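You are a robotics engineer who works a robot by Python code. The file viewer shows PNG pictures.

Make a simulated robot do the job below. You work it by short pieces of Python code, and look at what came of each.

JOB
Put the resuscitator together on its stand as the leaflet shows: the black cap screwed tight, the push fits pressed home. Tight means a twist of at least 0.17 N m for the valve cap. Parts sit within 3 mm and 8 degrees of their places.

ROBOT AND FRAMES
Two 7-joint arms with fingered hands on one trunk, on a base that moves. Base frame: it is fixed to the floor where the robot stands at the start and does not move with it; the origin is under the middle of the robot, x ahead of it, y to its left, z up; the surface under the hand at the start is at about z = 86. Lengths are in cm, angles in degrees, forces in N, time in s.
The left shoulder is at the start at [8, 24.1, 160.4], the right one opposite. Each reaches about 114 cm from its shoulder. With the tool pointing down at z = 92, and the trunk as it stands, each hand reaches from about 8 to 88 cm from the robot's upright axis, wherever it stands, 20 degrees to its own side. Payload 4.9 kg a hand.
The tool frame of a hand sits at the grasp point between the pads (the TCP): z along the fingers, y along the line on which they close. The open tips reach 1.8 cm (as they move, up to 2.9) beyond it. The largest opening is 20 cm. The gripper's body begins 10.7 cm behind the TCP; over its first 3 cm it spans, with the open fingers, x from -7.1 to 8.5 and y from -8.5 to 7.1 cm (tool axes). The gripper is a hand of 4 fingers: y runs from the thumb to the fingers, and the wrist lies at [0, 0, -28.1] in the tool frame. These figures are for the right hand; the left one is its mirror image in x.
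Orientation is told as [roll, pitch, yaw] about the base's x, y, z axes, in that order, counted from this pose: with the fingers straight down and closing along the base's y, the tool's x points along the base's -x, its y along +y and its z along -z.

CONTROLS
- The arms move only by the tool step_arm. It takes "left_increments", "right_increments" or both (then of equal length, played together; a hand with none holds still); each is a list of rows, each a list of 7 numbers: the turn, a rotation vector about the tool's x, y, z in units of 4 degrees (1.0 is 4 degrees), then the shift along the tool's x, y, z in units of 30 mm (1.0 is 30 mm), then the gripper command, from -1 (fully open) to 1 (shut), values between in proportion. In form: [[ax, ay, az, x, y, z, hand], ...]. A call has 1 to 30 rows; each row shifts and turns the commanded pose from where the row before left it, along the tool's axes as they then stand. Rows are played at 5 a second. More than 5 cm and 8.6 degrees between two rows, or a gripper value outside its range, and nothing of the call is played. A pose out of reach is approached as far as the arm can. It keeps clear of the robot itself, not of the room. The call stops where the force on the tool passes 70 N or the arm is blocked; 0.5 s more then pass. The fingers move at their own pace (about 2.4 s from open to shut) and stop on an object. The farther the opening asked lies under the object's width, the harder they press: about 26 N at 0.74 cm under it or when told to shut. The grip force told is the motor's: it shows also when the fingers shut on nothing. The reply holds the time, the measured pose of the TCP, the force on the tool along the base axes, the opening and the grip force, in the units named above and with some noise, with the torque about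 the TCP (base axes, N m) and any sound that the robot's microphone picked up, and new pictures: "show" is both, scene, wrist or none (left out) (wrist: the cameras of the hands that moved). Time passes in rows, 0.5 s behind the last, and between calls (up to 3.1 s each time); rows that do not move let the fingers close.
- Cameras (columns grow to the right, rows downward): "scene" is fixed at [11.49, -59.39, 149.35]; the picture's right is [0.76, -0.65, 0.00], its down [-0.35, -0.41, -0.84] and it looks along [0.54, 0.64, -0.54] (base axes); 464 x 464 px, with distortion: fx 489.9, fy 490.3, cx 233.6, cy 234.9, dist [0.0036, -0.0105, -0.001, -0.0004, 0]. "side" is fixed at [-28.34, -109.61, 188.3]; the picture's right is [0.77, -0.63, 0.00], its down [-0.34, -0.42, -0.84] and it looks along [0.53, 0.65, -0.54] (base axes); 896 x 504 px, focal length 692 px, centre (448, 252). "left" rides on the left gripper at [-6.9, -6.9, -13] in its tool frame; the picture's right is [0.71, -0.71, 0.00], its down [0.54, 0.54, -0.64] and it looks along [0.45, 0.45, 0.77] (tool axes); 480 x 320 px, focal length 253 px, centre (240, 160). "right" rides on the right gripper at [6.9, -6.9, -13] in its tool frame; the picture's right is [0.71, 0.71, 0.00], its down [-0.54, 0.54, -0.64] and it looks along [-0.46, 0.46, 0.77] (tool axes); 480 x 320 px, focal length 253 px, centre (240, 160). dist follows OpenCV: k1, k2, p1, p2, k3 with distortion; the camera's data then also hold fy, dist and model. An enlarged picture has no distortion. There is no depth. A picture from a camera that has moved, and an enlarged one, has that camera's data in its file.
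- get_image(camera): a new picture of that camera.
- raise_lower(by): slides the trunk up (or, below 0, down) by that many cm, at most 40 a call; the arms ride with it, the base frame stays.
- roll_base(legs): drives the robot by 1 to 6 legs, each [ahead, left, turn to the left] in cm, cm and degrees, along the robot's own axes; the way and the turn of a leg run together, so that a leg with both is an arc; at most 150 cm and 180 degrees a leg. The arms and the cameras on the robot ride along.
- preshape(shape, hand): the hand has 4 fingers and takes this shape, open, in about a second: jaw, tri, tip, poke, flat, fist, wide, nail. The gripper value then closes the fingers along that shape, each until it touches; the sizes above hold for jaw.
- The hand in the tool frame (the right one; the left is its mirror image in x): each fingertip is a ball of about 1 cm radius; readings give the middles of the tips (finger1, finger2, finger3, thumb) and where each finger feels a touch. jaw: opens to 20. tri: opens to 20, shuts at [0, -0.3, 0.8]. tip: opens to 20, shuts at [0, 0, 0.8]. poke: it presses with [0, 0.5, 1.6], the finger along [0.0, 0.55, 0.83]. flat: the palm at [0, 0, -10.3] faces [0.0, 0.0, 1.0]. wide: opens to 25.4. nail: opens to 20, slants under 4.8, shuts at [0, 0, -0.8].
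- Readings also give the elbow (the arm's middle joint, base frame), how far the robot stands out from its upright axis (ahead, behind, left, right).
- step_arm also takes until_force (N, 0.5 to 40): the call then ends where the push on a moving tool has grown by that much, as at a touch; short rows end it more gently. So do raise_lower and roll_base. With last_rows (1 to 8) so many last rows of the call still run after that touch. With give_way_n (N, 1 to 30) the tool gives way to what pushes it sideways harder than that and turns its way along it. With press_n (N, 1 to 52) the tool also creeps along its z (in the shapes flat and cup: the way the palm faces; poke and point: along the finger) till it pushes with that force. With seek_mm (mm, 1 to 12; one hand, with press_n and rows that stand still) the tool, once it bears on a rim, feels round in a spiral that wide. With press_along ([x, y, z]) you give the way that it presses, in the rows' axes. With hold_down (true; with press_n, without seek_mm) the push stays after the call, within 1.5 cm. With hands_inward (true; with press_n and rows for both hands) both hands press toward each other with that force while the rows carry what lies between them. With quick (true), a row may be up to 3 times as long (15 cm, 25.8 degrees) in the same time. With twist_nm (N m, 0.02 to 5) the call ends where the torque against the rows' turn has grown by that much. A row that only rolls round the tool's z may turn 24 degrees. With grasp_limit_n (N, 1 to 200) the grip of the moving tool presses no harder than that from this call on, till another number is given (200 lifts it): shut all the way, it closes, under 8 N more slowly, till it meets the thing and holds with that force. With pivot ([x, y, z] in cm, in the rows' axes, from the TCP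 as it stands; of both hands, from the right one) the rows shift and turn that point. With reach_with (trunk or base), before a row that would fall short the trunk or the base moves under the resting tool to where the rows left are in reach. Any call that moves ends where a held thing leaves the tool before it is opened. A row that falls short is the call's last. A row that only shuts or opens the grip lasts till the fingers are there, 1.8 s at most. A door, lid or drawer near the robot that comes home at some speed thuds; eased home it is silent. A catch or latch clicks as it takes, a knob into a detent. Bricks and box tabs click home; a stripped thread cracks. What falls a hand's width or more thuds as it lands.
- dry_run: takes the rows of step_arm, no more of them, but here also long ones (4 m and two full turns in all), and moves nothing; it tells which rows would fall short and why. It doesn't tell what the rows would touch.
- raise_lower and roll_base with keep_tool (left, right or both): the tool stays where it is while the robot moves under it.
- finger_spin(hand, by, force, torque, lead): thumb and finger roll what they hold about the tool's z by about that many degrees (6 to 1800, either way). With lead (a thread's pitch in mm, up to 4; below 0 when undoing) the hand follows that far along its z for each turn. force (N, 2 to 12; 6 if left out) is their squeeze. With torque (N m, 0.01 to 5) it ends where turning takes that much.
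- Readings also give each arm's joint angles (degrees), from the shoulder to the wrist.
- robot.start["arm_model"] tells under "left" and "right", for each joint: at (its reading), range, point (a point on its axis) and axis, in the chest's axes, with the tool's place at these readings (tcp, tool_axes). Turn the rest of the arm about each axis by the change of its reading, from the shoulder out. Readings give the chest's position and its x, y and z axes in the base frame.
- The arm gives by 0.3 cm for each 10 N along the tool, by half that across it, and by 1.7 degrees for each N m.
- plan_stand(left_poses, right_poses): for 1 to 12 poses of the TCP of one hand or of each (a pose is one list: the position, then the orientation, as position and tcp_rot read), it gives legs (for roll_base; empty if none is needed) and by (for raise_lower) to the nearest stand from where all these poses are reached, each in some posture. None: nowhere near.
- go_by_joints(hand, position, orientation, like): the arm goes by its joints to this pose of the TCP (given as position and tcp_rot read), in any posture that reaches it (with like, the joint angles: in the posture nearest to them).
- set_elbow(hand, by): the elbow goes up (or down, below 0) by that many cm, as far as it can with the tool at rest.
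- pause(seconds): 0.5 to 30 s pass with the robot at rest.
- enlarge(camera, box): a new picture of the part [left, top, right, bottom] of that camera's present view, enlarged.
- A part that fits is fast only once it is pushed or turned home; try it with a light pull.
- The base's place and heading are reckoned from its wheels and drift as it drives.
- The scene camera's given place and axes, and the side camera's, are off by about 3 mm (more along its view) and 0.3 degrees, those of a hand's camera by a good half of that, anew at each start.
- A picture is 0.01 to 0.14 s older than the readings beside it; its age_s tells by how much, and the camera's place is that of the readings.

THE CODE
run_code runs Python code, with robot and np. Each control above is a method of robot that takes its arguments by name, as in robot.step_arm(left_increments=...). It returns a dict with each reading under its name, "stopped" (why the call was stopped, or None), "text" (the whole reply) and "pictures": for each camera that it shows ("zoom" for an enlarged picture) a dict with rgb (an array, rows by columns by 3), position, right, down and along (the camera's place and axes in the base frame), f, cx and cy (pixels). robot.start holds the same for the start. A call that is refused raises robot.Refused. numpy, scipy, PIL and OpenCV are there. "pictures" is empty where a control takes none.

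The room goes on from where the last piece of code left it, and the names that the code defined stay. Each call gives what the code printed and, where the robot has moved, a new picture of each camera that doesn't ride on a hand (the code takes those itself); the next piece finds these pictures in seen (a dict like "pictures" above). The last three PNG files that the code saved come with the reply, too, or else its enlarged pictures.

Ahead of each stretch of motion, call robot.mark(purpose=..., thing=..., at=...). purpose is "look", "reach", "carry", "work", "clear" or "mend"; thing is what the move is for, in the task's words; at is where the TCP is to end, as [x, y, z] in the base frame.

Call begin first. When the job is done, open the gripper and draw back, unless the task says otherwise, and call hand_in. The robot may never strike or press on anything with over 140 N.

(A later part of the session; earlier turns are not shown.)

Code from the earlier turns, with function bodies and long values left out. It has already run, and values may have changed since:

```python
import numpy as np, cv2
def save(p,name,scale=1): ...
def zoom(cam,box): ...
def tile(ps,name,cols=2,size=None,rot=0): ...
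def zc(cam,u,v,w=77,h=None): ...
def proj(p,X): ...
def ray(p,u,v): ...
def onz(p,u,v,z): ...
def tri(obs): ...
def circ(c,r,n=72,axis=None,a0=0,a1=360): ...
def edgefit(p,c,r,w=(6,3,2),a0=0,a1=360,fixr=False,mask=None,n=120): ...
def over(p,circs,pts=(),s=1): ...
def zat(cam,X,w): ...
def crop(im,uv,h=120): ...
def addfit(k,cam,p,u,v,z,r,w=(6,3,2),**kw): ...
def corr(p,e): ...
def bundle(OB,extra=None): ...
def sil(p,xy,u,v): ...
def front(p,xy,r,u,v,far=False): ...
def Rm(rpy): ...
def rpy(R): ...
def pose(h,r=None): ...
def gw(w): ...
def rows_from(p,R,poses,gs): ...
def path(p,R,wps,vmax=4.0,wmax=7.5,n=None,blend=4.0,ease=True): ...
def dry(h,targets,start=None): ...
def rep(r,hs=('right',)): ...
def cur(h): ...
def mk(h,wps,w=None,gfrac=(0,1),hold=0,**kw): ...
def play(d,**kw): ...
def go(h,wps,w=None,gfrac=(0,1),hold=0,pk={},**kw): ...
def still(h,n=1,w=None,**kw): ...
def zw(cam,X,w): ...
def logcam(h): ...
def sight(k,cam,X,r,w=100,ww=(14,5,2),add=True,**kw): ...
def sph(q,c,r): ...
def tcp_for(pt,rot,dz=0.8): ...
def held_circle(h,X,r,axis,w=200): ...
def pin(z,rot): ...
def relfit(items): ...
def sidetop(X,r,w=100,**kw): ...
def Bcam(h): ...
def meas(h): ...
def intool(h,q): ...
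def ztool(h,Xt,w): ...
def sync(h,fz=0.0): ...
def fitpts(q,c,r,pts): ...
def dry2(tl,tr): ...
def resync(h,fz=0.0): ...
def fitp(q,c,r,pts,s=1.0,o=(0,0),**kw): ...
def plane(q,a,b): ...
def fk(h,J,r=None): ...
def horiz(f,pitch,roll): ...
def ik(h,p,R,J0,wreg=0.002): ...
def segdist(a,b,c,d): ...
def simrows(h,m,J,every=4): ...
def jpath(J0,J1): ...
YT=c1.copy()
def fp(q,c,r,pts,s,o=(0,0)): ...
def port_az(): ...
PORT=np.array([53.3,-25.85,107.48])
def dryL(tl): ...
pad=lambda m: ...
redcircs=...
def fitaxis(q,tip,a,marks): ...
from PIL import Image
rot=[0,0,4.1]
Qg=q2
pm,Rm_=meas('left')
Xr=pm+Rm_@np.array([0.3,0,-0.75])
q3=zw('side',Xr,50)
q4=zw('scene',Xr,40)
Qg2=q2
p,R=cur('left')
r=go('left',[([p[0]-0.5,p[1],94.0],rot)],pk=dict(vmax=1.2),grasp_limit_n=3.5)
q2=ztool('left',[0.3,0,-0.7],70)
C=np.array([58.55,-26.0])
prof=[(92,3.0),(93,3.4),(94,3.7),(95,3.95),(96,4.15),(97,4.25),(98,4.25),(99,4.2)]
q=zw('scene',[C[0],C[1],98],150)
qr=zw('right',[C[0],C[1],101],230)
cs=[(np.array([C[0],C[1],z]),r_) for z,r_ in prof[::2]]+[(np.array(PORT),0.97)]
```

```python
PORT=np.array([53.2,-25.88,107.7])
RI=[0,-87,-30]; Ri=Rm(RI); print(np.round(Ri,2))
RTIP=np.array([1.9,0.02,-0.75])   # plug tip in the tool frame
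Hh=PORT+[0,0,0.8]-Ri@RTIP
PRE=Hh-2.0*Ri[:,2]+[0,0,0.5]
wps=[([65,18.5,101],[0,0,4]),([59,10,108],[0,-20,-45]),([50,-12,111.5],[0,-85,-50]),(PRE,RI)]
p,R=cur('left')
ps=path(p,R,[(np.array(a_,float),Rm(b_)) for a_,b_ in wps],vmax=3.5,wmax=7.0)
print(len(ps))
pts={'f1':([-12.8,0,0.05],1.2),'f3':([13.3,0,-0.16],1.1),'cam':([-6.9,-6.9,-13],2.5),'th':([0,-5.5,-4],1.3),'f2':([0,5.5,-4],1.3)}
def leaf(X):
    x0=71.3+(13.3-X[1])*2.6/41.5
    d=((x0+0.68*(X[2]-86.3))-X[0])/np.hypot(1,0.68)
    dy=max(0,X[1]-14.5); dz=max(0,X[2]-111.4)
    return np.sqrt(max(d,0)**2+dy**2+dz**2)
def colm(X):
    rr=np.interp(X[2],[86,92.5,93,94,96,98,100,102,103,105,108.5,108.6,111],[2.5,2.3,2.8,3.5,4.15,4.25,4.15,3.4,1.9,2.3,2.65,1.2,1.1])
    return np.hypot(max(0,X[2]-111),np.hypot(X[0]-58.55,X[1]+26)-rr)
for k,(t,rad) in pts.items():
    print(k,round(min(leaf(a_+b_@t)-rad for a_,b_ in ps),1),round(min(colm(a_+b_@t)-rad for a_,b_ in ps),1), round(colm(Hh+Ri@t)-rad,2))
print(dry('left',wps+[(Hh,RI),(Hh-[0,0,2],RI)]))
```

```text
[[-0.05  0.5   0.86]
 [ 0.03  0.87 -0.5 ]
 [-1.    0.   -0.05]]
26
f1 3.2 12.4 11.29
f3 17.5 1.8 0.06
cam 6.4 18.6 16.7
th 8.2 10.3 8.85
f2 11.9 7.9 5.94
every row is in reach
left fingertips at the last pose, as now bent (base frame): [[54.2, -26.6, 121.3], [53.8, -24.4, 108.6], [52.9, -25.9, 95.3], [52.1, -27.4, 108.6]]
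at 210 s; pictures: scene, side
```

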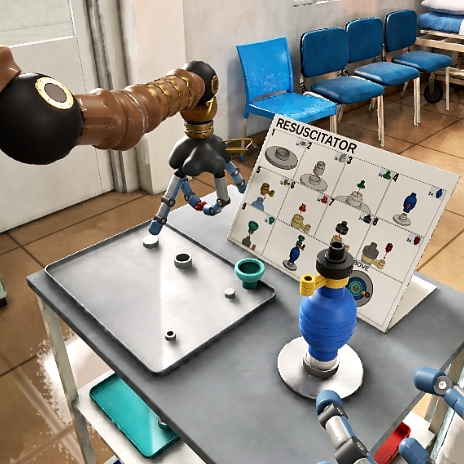

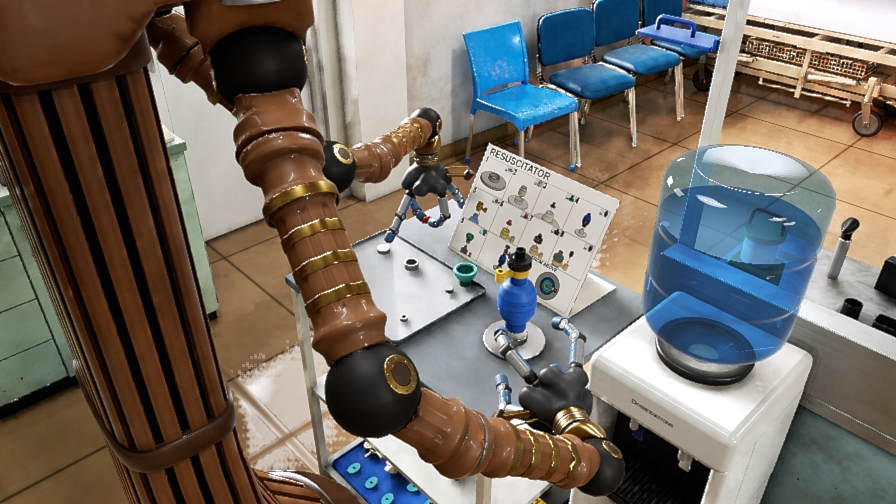

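```python
m=mk('left',wps,vmax=3.2,wmax=6.5); print(len(m[0]))
t=robot.dry_run(left_increments=m[0])['text']; print(t)
if t.startswith('every row'):
    robot.mark(purpose='carry',thing='red relief valve',at=[float(v) for v in PRE])
    r=play({'left':m}); print(r['left_touch'])
    q2=ztool('left',[0.3,0,-0.7],70)
    qr=zw('right',[53,-25.5,103],200); qs=zw('scene',[53,-25.5,108],90); ql=robot.get_image(camera='left')['pictures']['left']
    tile([q2,ql,np.rot90(qr['rgb']),qs],'a.png',2)
```

```text
28
every row is in reach
left fingertips at the last pose, as now bent (base frame): [[52.5, -25.7, 123.6], [52.1, -23.5, 110.8], [51.3, -24.9, 97.5], [50.4, -26.4, 110.8]]
t 216.6 stopped: None
left [52.0, -25.24, 110.68] [1.1, -87.1, -31.3] F [0.1, -0.2, 0.1] T [0.01, 0.02, 0.03] w 1.4 gf 3.3
  tips [[-12.8, -0.04, 0.05], [0.0, 1.77, -0.82], [13.31, -0.08, -0.16], [-0.01, -1.65, -0.79]] J [-99.1, 75.6, 147.1, 99.2, 62.0, -65.8, -54.6]
  | left_touch: [-, [-0.04, 0.9, -0.71], -, [-0.05, -0.97, -0.8]]
  | left joints allow a turn about the tool's z of: [30.0, -220.0]
[None, [-0.04, 0.9, -0.71], None, [-0.05, -0.97, -0.8]]
at 217 s; pictures: scene, side, a.png
```

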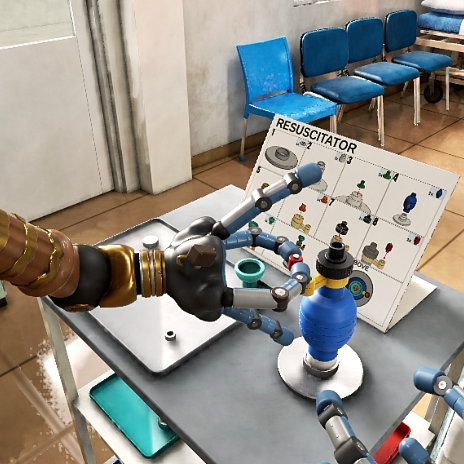

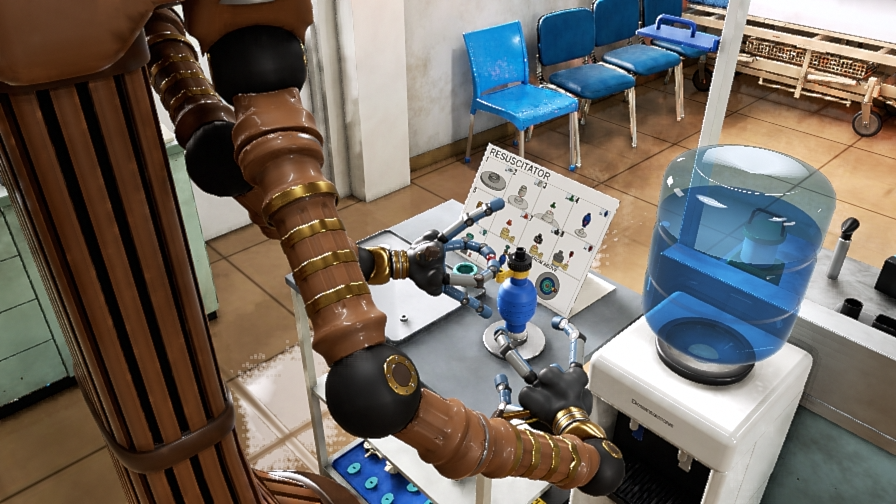

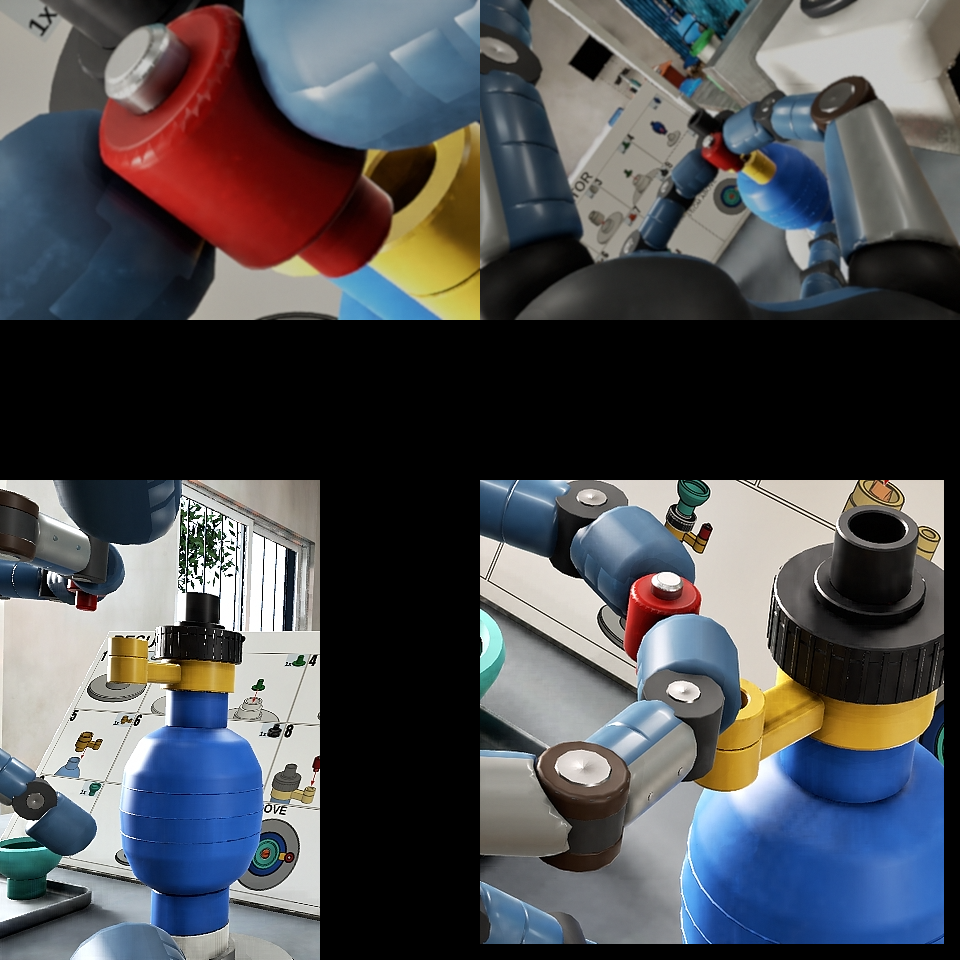

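```python
p,R=meas('left'); print(p,rpy(R)); 
T0=p+R@RTIP; ax=-R[:,0]; print(T0,ax)
qr=zw('right',(T0+PORT)/2+[0,0,0.2],80); ql=zw('left',(T0+PORT)/2,80); qs=zw('scene',T0+[0.5,0,1],50)
cs=redcircs(T0,ax)+[(PORT,0.97),(PORT,0.52),(PORT-[0,0,2.5],0.97)]
tile([over(qr,cs,s=2),over(ql,cs,s=2),cv2.resize(qr['rgb'],None,fx=2,fy=2,interpolation=cv2.INTER_CUBIC),cv2.resize(ql['rgb'],None,fx=2,fy=2,interpolation=cv2.INTER_CUBIC)],'a.png',2)
Image.fromarray(over(qs,cs,s=2)).save('b.png')
```

```text
[ 52.04759667 -25.28752686 110.74736039] [  0.48486559 -87.10370589 -30.47984644]
[ 51.32613219 -24.84705187 108.88769085] [ 0.04354571 -0.02562976  0.99872263]
at 217 s; pictures: a.png, b.png
```

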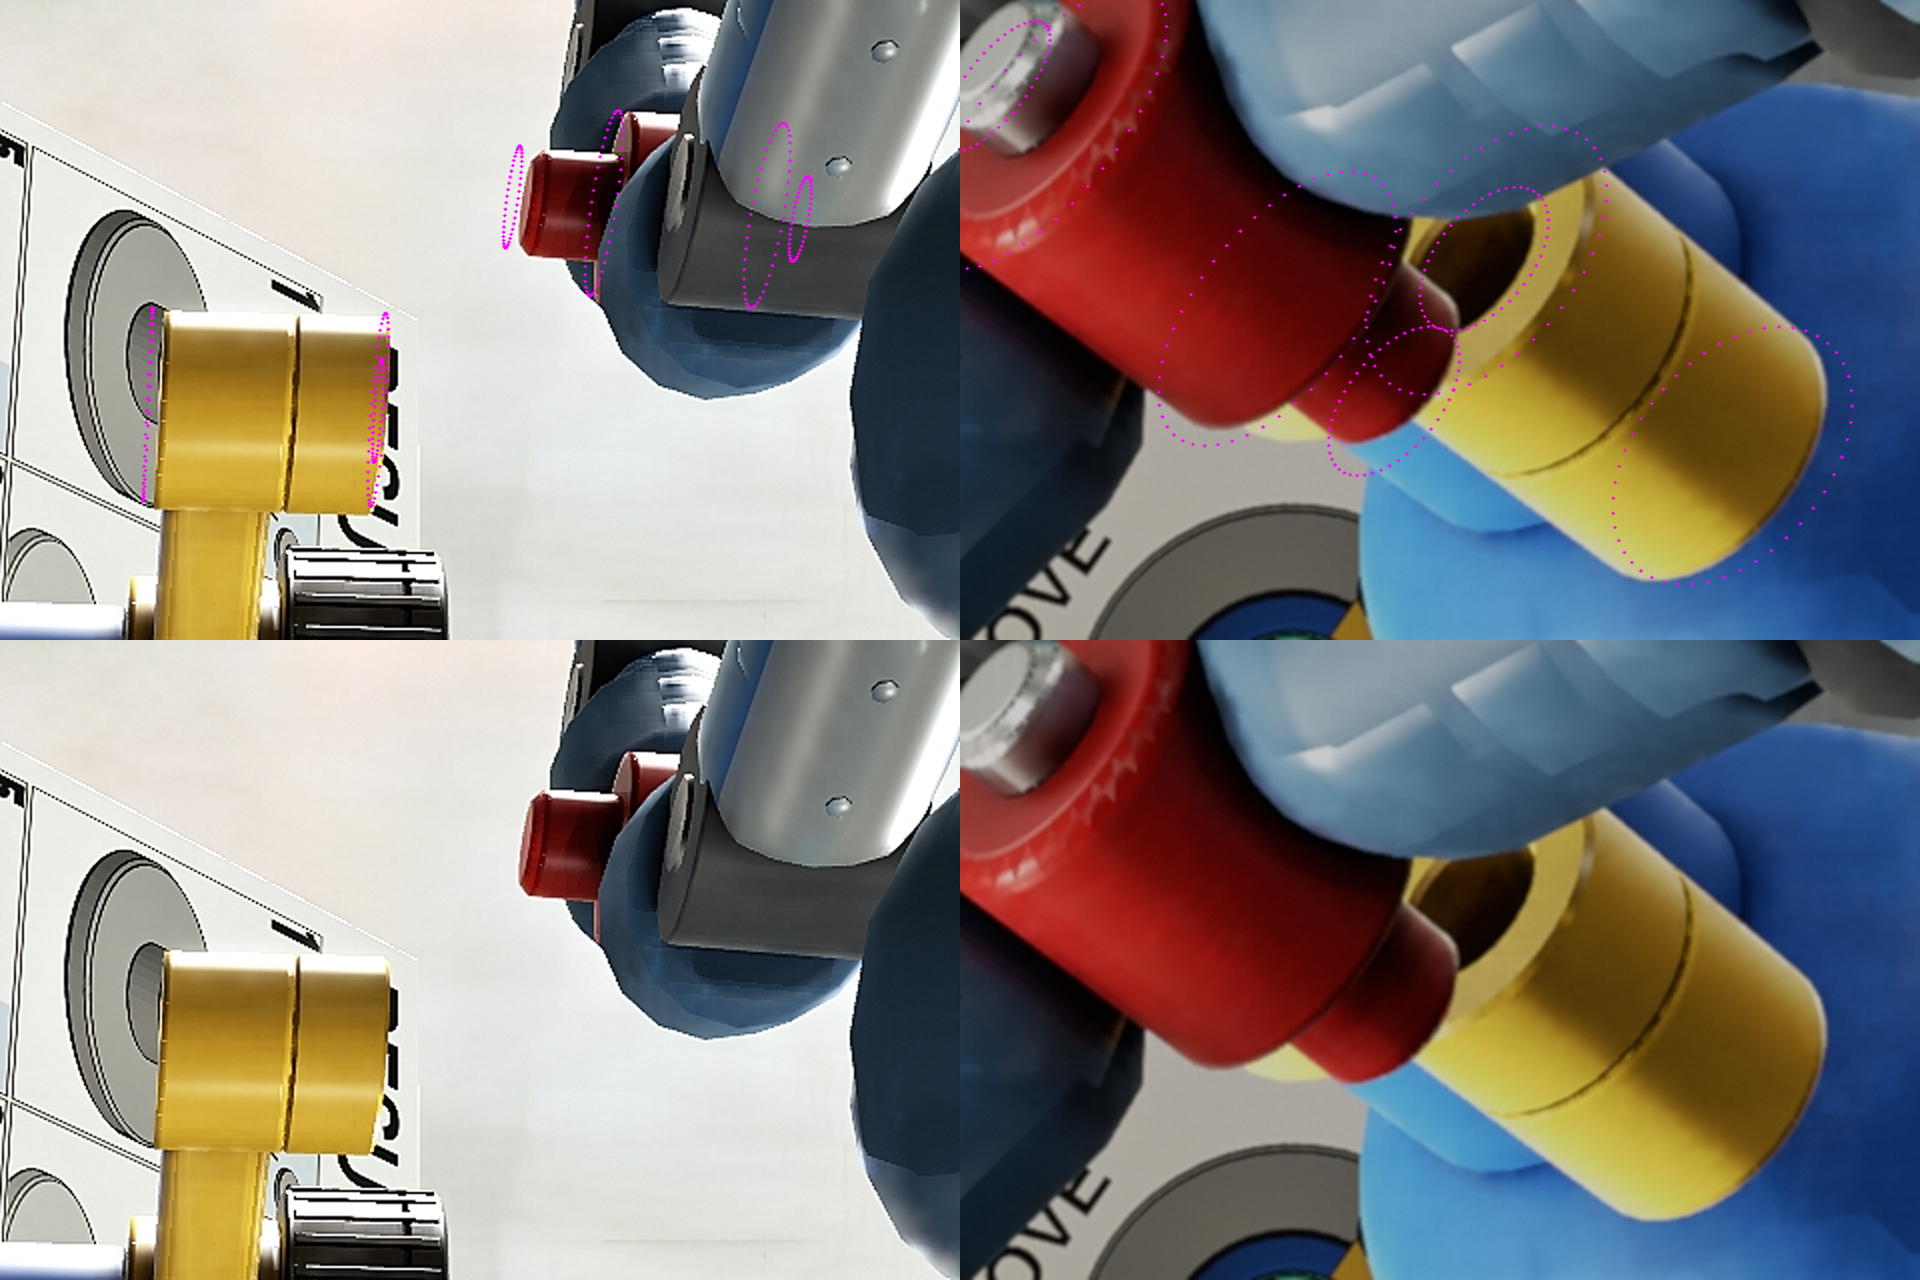

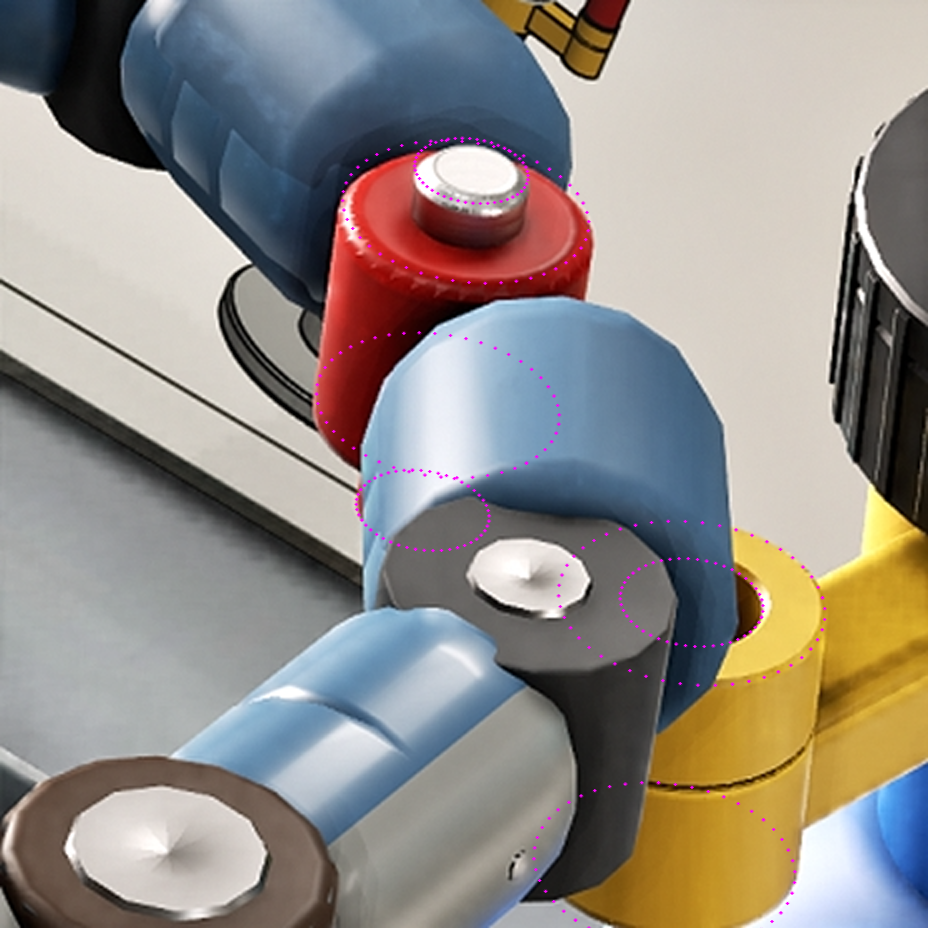

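```python
RTIP=np.array([1.78,0.02,-0.73])
T0=p+R@RTIP
d=PORT+[0,0,0.5]-T0; print(d)
pc,Rc=cur('left')
robot.mark(purpose='carry',thing='red relief valve',at=[float(v) for v in pc+d])
r=go('left',[(pc+d,Rc)],pk=dict(n=6),until_force=2.0); print(r['left_touch'])
def look_red(w=56):
    p,R=meas('left'); T0=p+R@RTIP; ax=-R[:,0]; print(p,rpy(R),T0)
    qr=zw('right',PORT+[0,0,0.3],w); ql=zw('left',PORT+[0,0,0.2],w+10); qs=zw('scene',PORT+[0,0,1],50); qb=zw('right',[54,-26,97],100)
    cs=[(T0,0.4,ax),(T0+0.1*ax,0.48,ax),(T0+0.85*ax,0.87,ax),(T0+2.5*ax,0.87,ax),(T0+2.87*ax,0.38,ax),(PORT,0.97),(PORT,0.52),(PORT-[0,0,2.3],0.97)]
    tile([over(qr,cs,s=2),over(ql,cs,s=2),cv2.resize(qr['rgb'],None,fx=2,fy=2,interpolation=cv2.INTER_CUBIC),cv2.resize(ql['rgb'],None,fx=2,fy=2,interpolation=cv2.INTER_CUBIC)],'a.png',2)
    tile([over(qs,cs,s=1.5),qb],'b.png',2)
    return p,R,T0,qr,ql,qs
p,R,T0,qr,ql,qs=look_red()
```

```text
[ 1.85134296 -1.01988703 -0.80652704]
t 218.3 stopped: None
left [53.98, -26.35, 109.89] [1.0, -87.0, -31.1] F [-0.8, -0.1, 0.2] T [0.03, 0.0, 0.0] w 1.4 gf 3.2
  tips [[-12.8, -0.04, 0.05], [0.0, 1.77, -0.82], [13.31, -0.08, -0.16], [-0.01, -1.65, -0.79]] J [-97.2, 74.5, 145.6, 95.7, 61.3, -64.4, -55.5]
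  | left_touch: [-, [-0.01, 0.93, -0.69], -, [0.02, -0.89, -0.79]]
  | left joints allow a turn about the tool's z of: [40.0, -230.0]
[None, [-0.01, 0.93, -0.69], None, [0.02, -0.89, -0.79]]
[ 53.79925778 -26.35549491 109.99181979] [  2.12498307 -86.98335428 -32.22026846] [ 53.09930299 -25.92273479 108.252716  ]
at 218 s; pictures: scene, side, a.png, b.png
```

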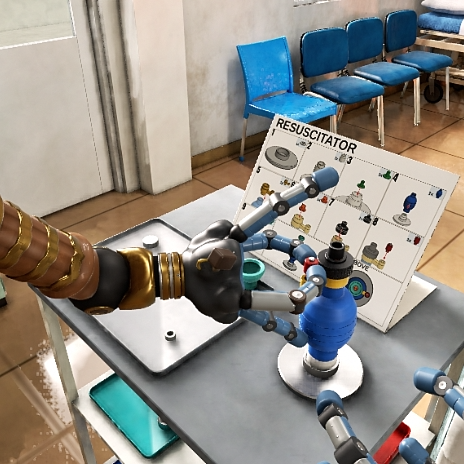

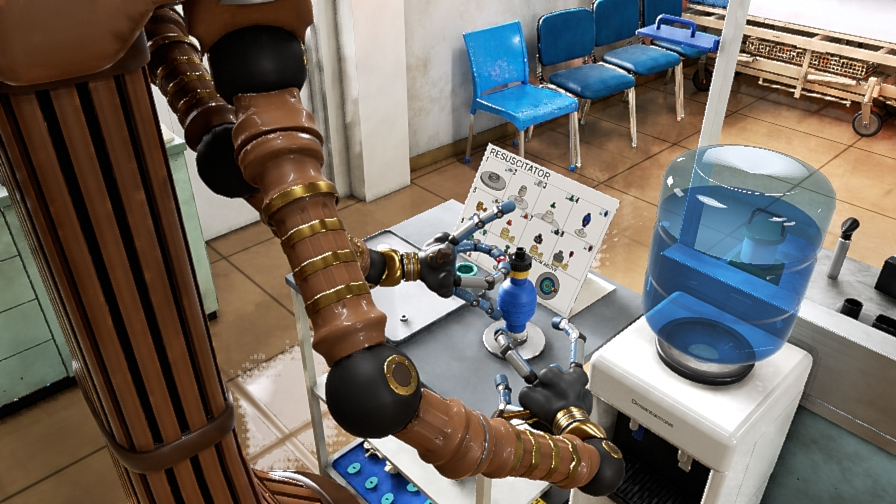

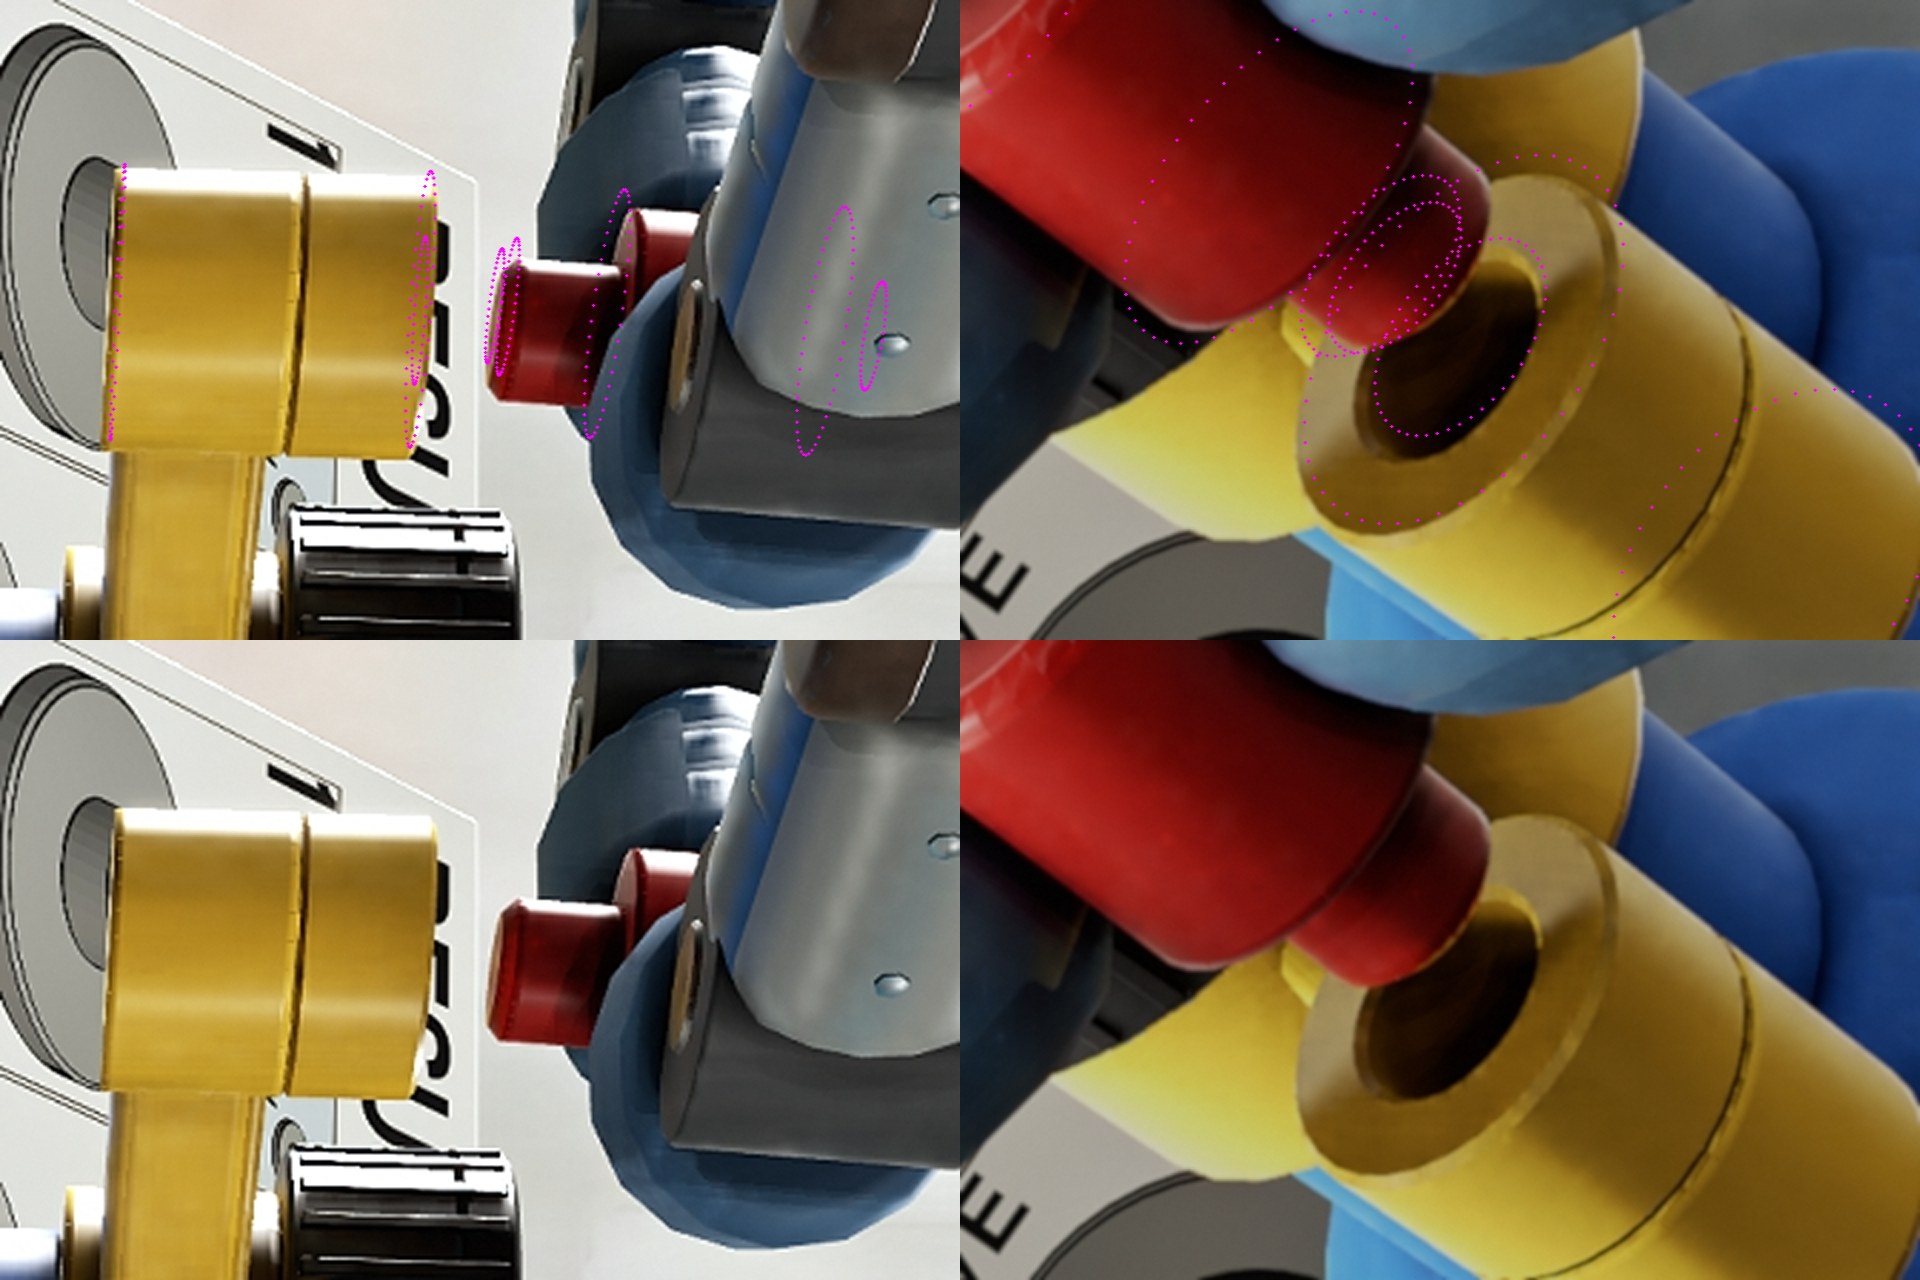

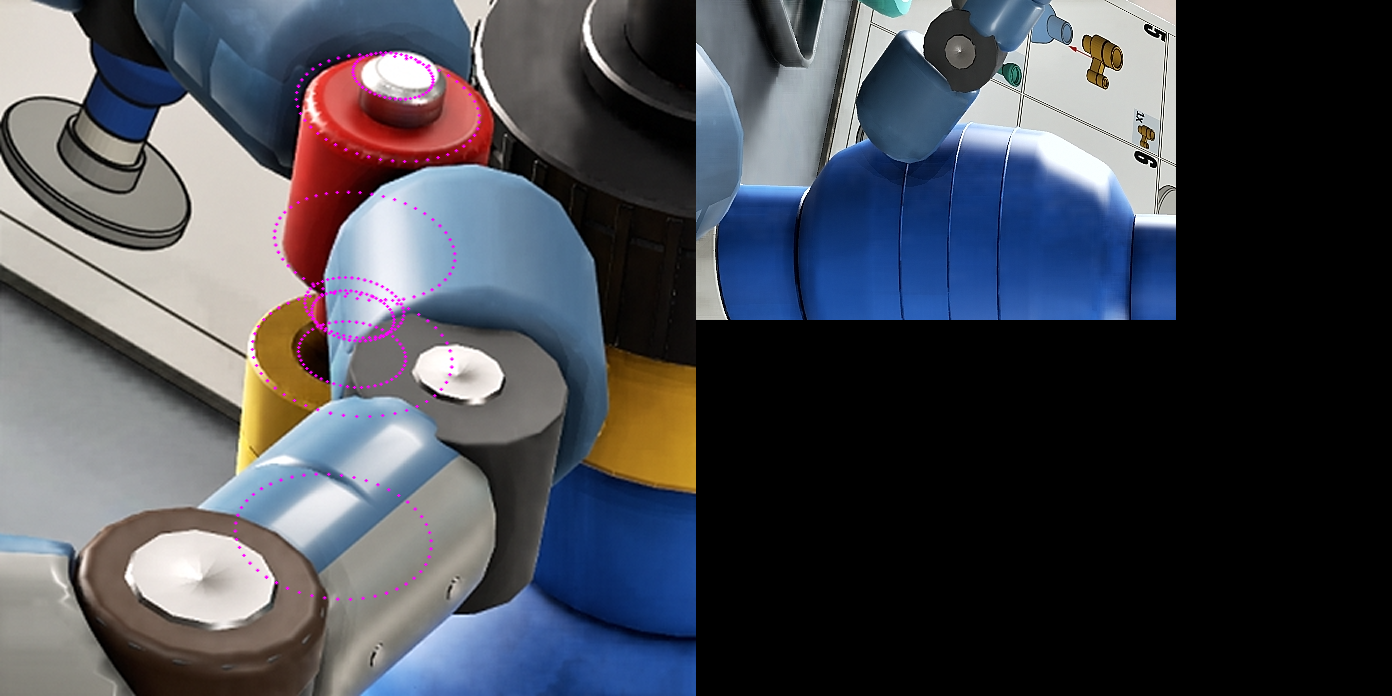

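```python
def relpx(items):
    Aa=[];b=[]
    for q,B0,dpx,wt in items:
        J=np.stack([(proj(q,np.array(B0)+e*0.01)[0]-proj(q,B0)[0])/0.01 for e in np.eye(3)],1)
        s=q['f']/np.linalg.norm(np.array(B0)-q['position']); Aa.append(J/s*wt); b.append(np.array(dpx)/s*wt)
    Aa=np.vstack(Aa); b=np.concatenate(b); d=np.linalg.lstsq(Aa,b,rcond=None)[0]
    return d,Aa@d-b
ax=-R[:,0]
print(2*proj(qr,T0+0.1*ax),2*proj(qr,PORT),2*proj(ql,T0+0.1*ax)+[960,0],2*proj(ql,PORT)+[960,0])
dr=(np.array([510,331])-2*proj(qr,T0+0.1*ax)[0])-(np.array([422,317.5])-2*proj(qr,PORT)[0])
dl=np.array([27,-11])-np.array([-7.5,15])
ds=np.array([8,3])-np.array([-2,1])
print(dr,dl)
for its in ([(qr,T0,dr/2,1),(ql,T0,dl/2,1)],[(qr,T0,dr/2,1),(ql,T0,dl/2,1),(qs,T0,ds/1.5,0.5)]):
    d,res=relpx(its); print('tip-port',np.round(T0+d-PORT,3),np.round(res,3))
```

```text
[[507.90169284 306.98789312]] [[419.94716949 310.81463639]] [[1379.31527203  265.09529625]] [[1458.95208719  336.0578259 ]]
[ 0.04547664 17.32674327] [ 34.5 -26. ]
tip-port [-0.134 -0.242  0.533] [-0.015 -0.015 -0.009 -0.022]
tip-port [-0.123 -0.228  0.54 ] [-0.009 -0.017 -0.027 -0.018  0.013  0.044]
at 218 s; pictures: none, as the robot has not moved
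```

```python
pc,Rc=cur('left'); d=np.array([0.125,0.235,-0.33])
r=go('left',[(pc+d,Rc)],pk=dict(n=2,ease=False)); print(r['left_touch'])
p,R,T0,qr,ql,qs=look_red()
ax=-R[:,0]
print(2*proj(qr,T0+0.1*ax),2*proj(qr,PORT),2*proj(ql,T0+0.1*ax)+[960,0],2*proj(ql,PORT)+[960,0])
```

```text
t 218.9 stopped: None
left [53.99, -26.05, 109.59] [1.0, -87.0, -30.9] F [-0.7, 0.2, -0.3] T [-0.01, 0.01, 0.0] w 1.4 gf 3.3
  tips [[-12.8, -0.04, 0.05], [0.0, 1.77, -0.82], [13.31, -0.08, -0.16], [-0.01, -1.65, -0.79]] J [-97.0, 74.0, 145.6, 95.4, 61.4, -64.6, -55.4]
  | left_touch: [-, [-0.03, 0.98, -0.71], -, [-0.04, -0.91, -0.79]]
  | left joints allow a turn about the tool's z of: [50.0, -230.0]
[None, [-0.03, 0.98, -0.71], None, [-0.04, -0.91, -0.79]]
[ 53.99258262 -25.95188666 109.67991747] [ -0.6534941  -87.01053011 -29.4383007 ] [ 53.2910168  -25.52343259 107.94039671]
[[447.67999053 288.32906576]] [[404.75158949 310.7227606 ]] [[1350.43552633  352.30442073]] [[1456.97374203  333.95427948]]
at 219 s; pictures: scene, side, a.png, b.png
```

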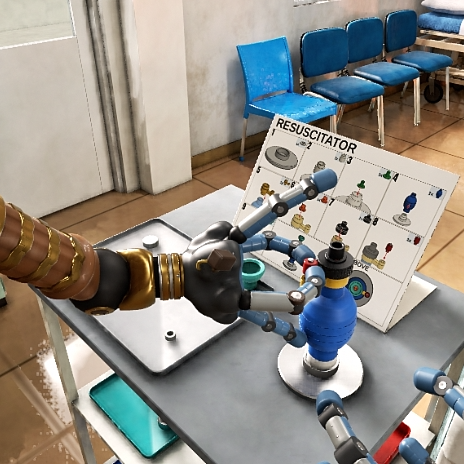

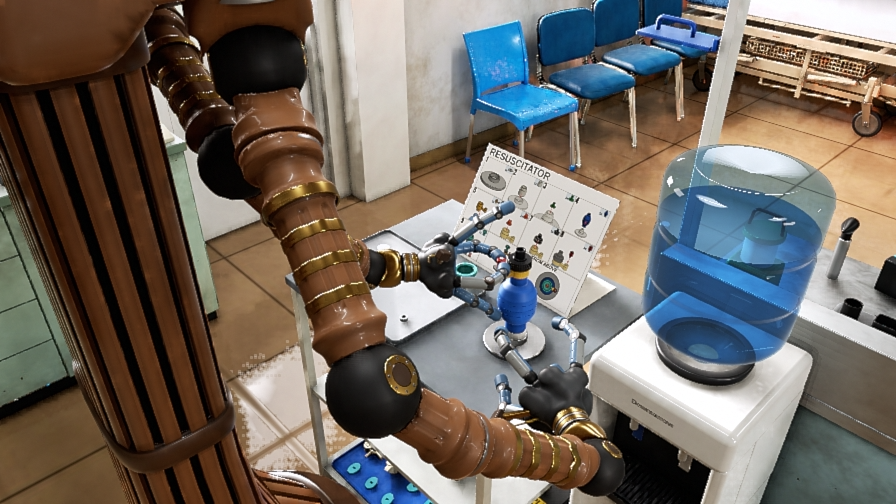

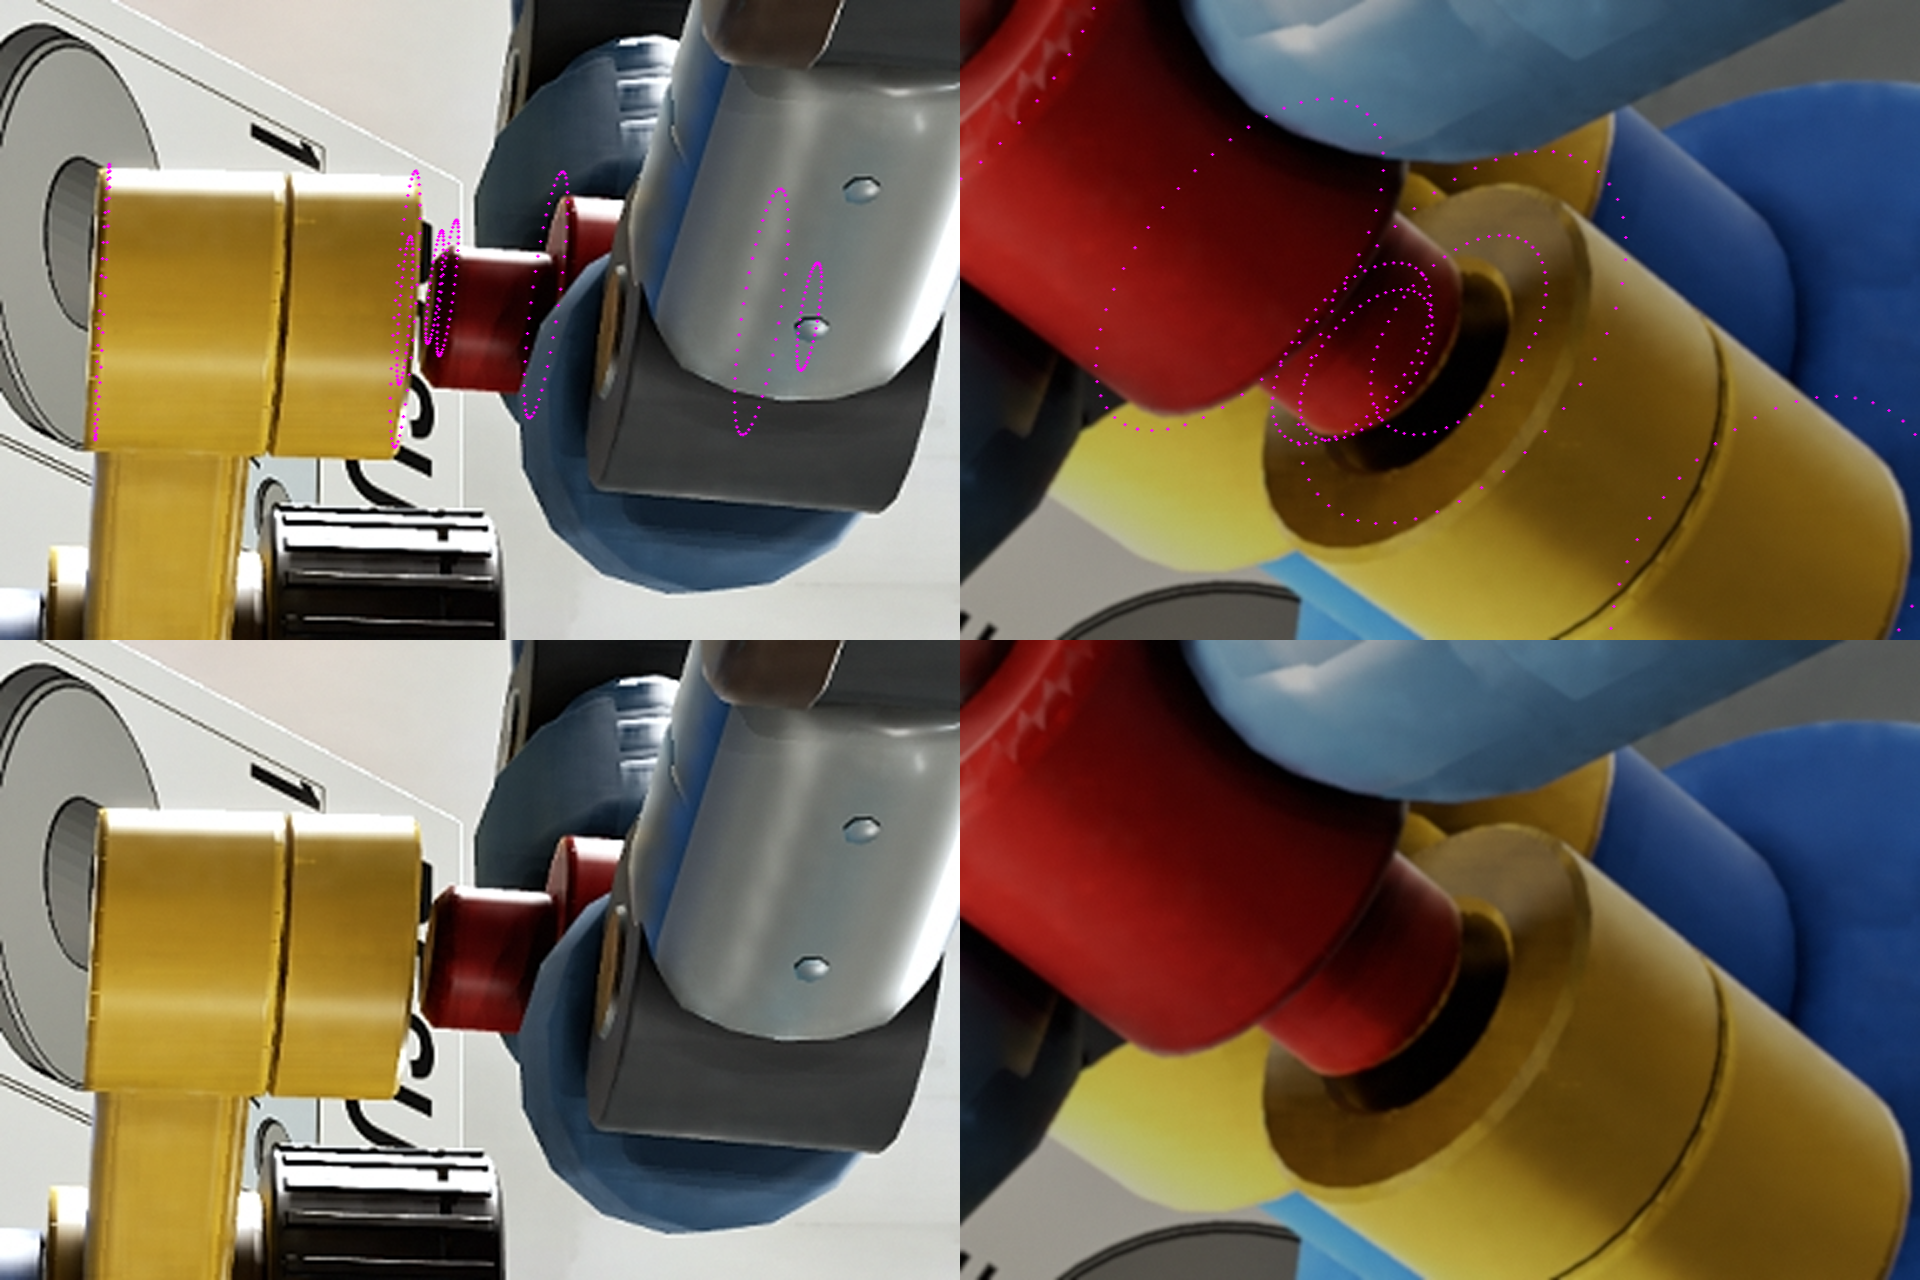

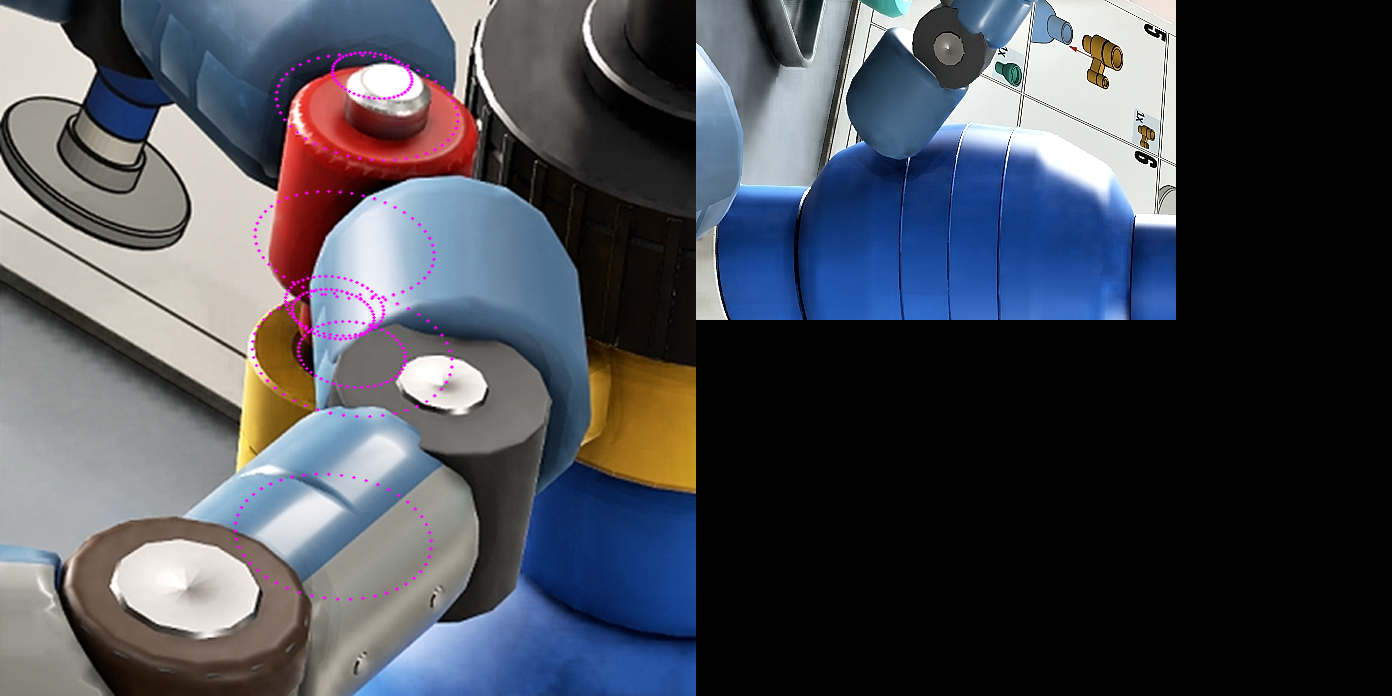

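```python
pc,Rc=cur('left'); dn=np.array([0,0,-1.0])*0.5+Rc[:,0]*0.5
robot.mark(purpose='work',thing='red relief valve',at=[float(v) for v in pc+dn*1.05])
r=go('left',[(pc+dn*1.3,Rc)],pk=dict(n=8,ease=False),until_force=5.0); print(r['left_touch'])
p,R,T0,qr,ql,qs=look_red()
```

```text
t 221.1 stopped: stopped in row 8 (left hand): the force on the tool changed by as much as was asked; the commanded pose now lies on the row's line, as far along as the tool got
left [53.91, -26.15, 108.7] [1.2, -87.1, -31.3] F [0.0, 0.4, 2.2] T [0.02, 0.01, -0.03] w 1.39 gf 3.9
  tips [[-12.8, -0.04, 0.05], [-0.16, 1.56, -0.74], [13.31, -0.08, -0.16], [-0.01, -1.65, -0.79]] J [-96.8, 73.1, 145.8, 94.2, 62.0, -64.5, -55.9]
  | left_touch: [-, [-0.05, 0.94, -0.85], -, [-0.04, -0.98, -0.92]]
  | left joints allow a turn about the tool's z of: [50.0, -230.0]
  | stopped in row 8 (left hand): the force on the tool changed by as much as was asked; the commanded pose now lies on the row's line, as far along as the tool got
[None, [-0.05, 0.94, -0.85], None, [-0.04, -0.98, -0.92]]
[ 53.960455   -26.03092946 108.9329476 ] [  1.75517434 -87.00005613 -31.73941108] [ 53.25977771 -25.60030113 107.1936056 ]
at 221 s; pictures: scene, side, a.png, b.png
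```

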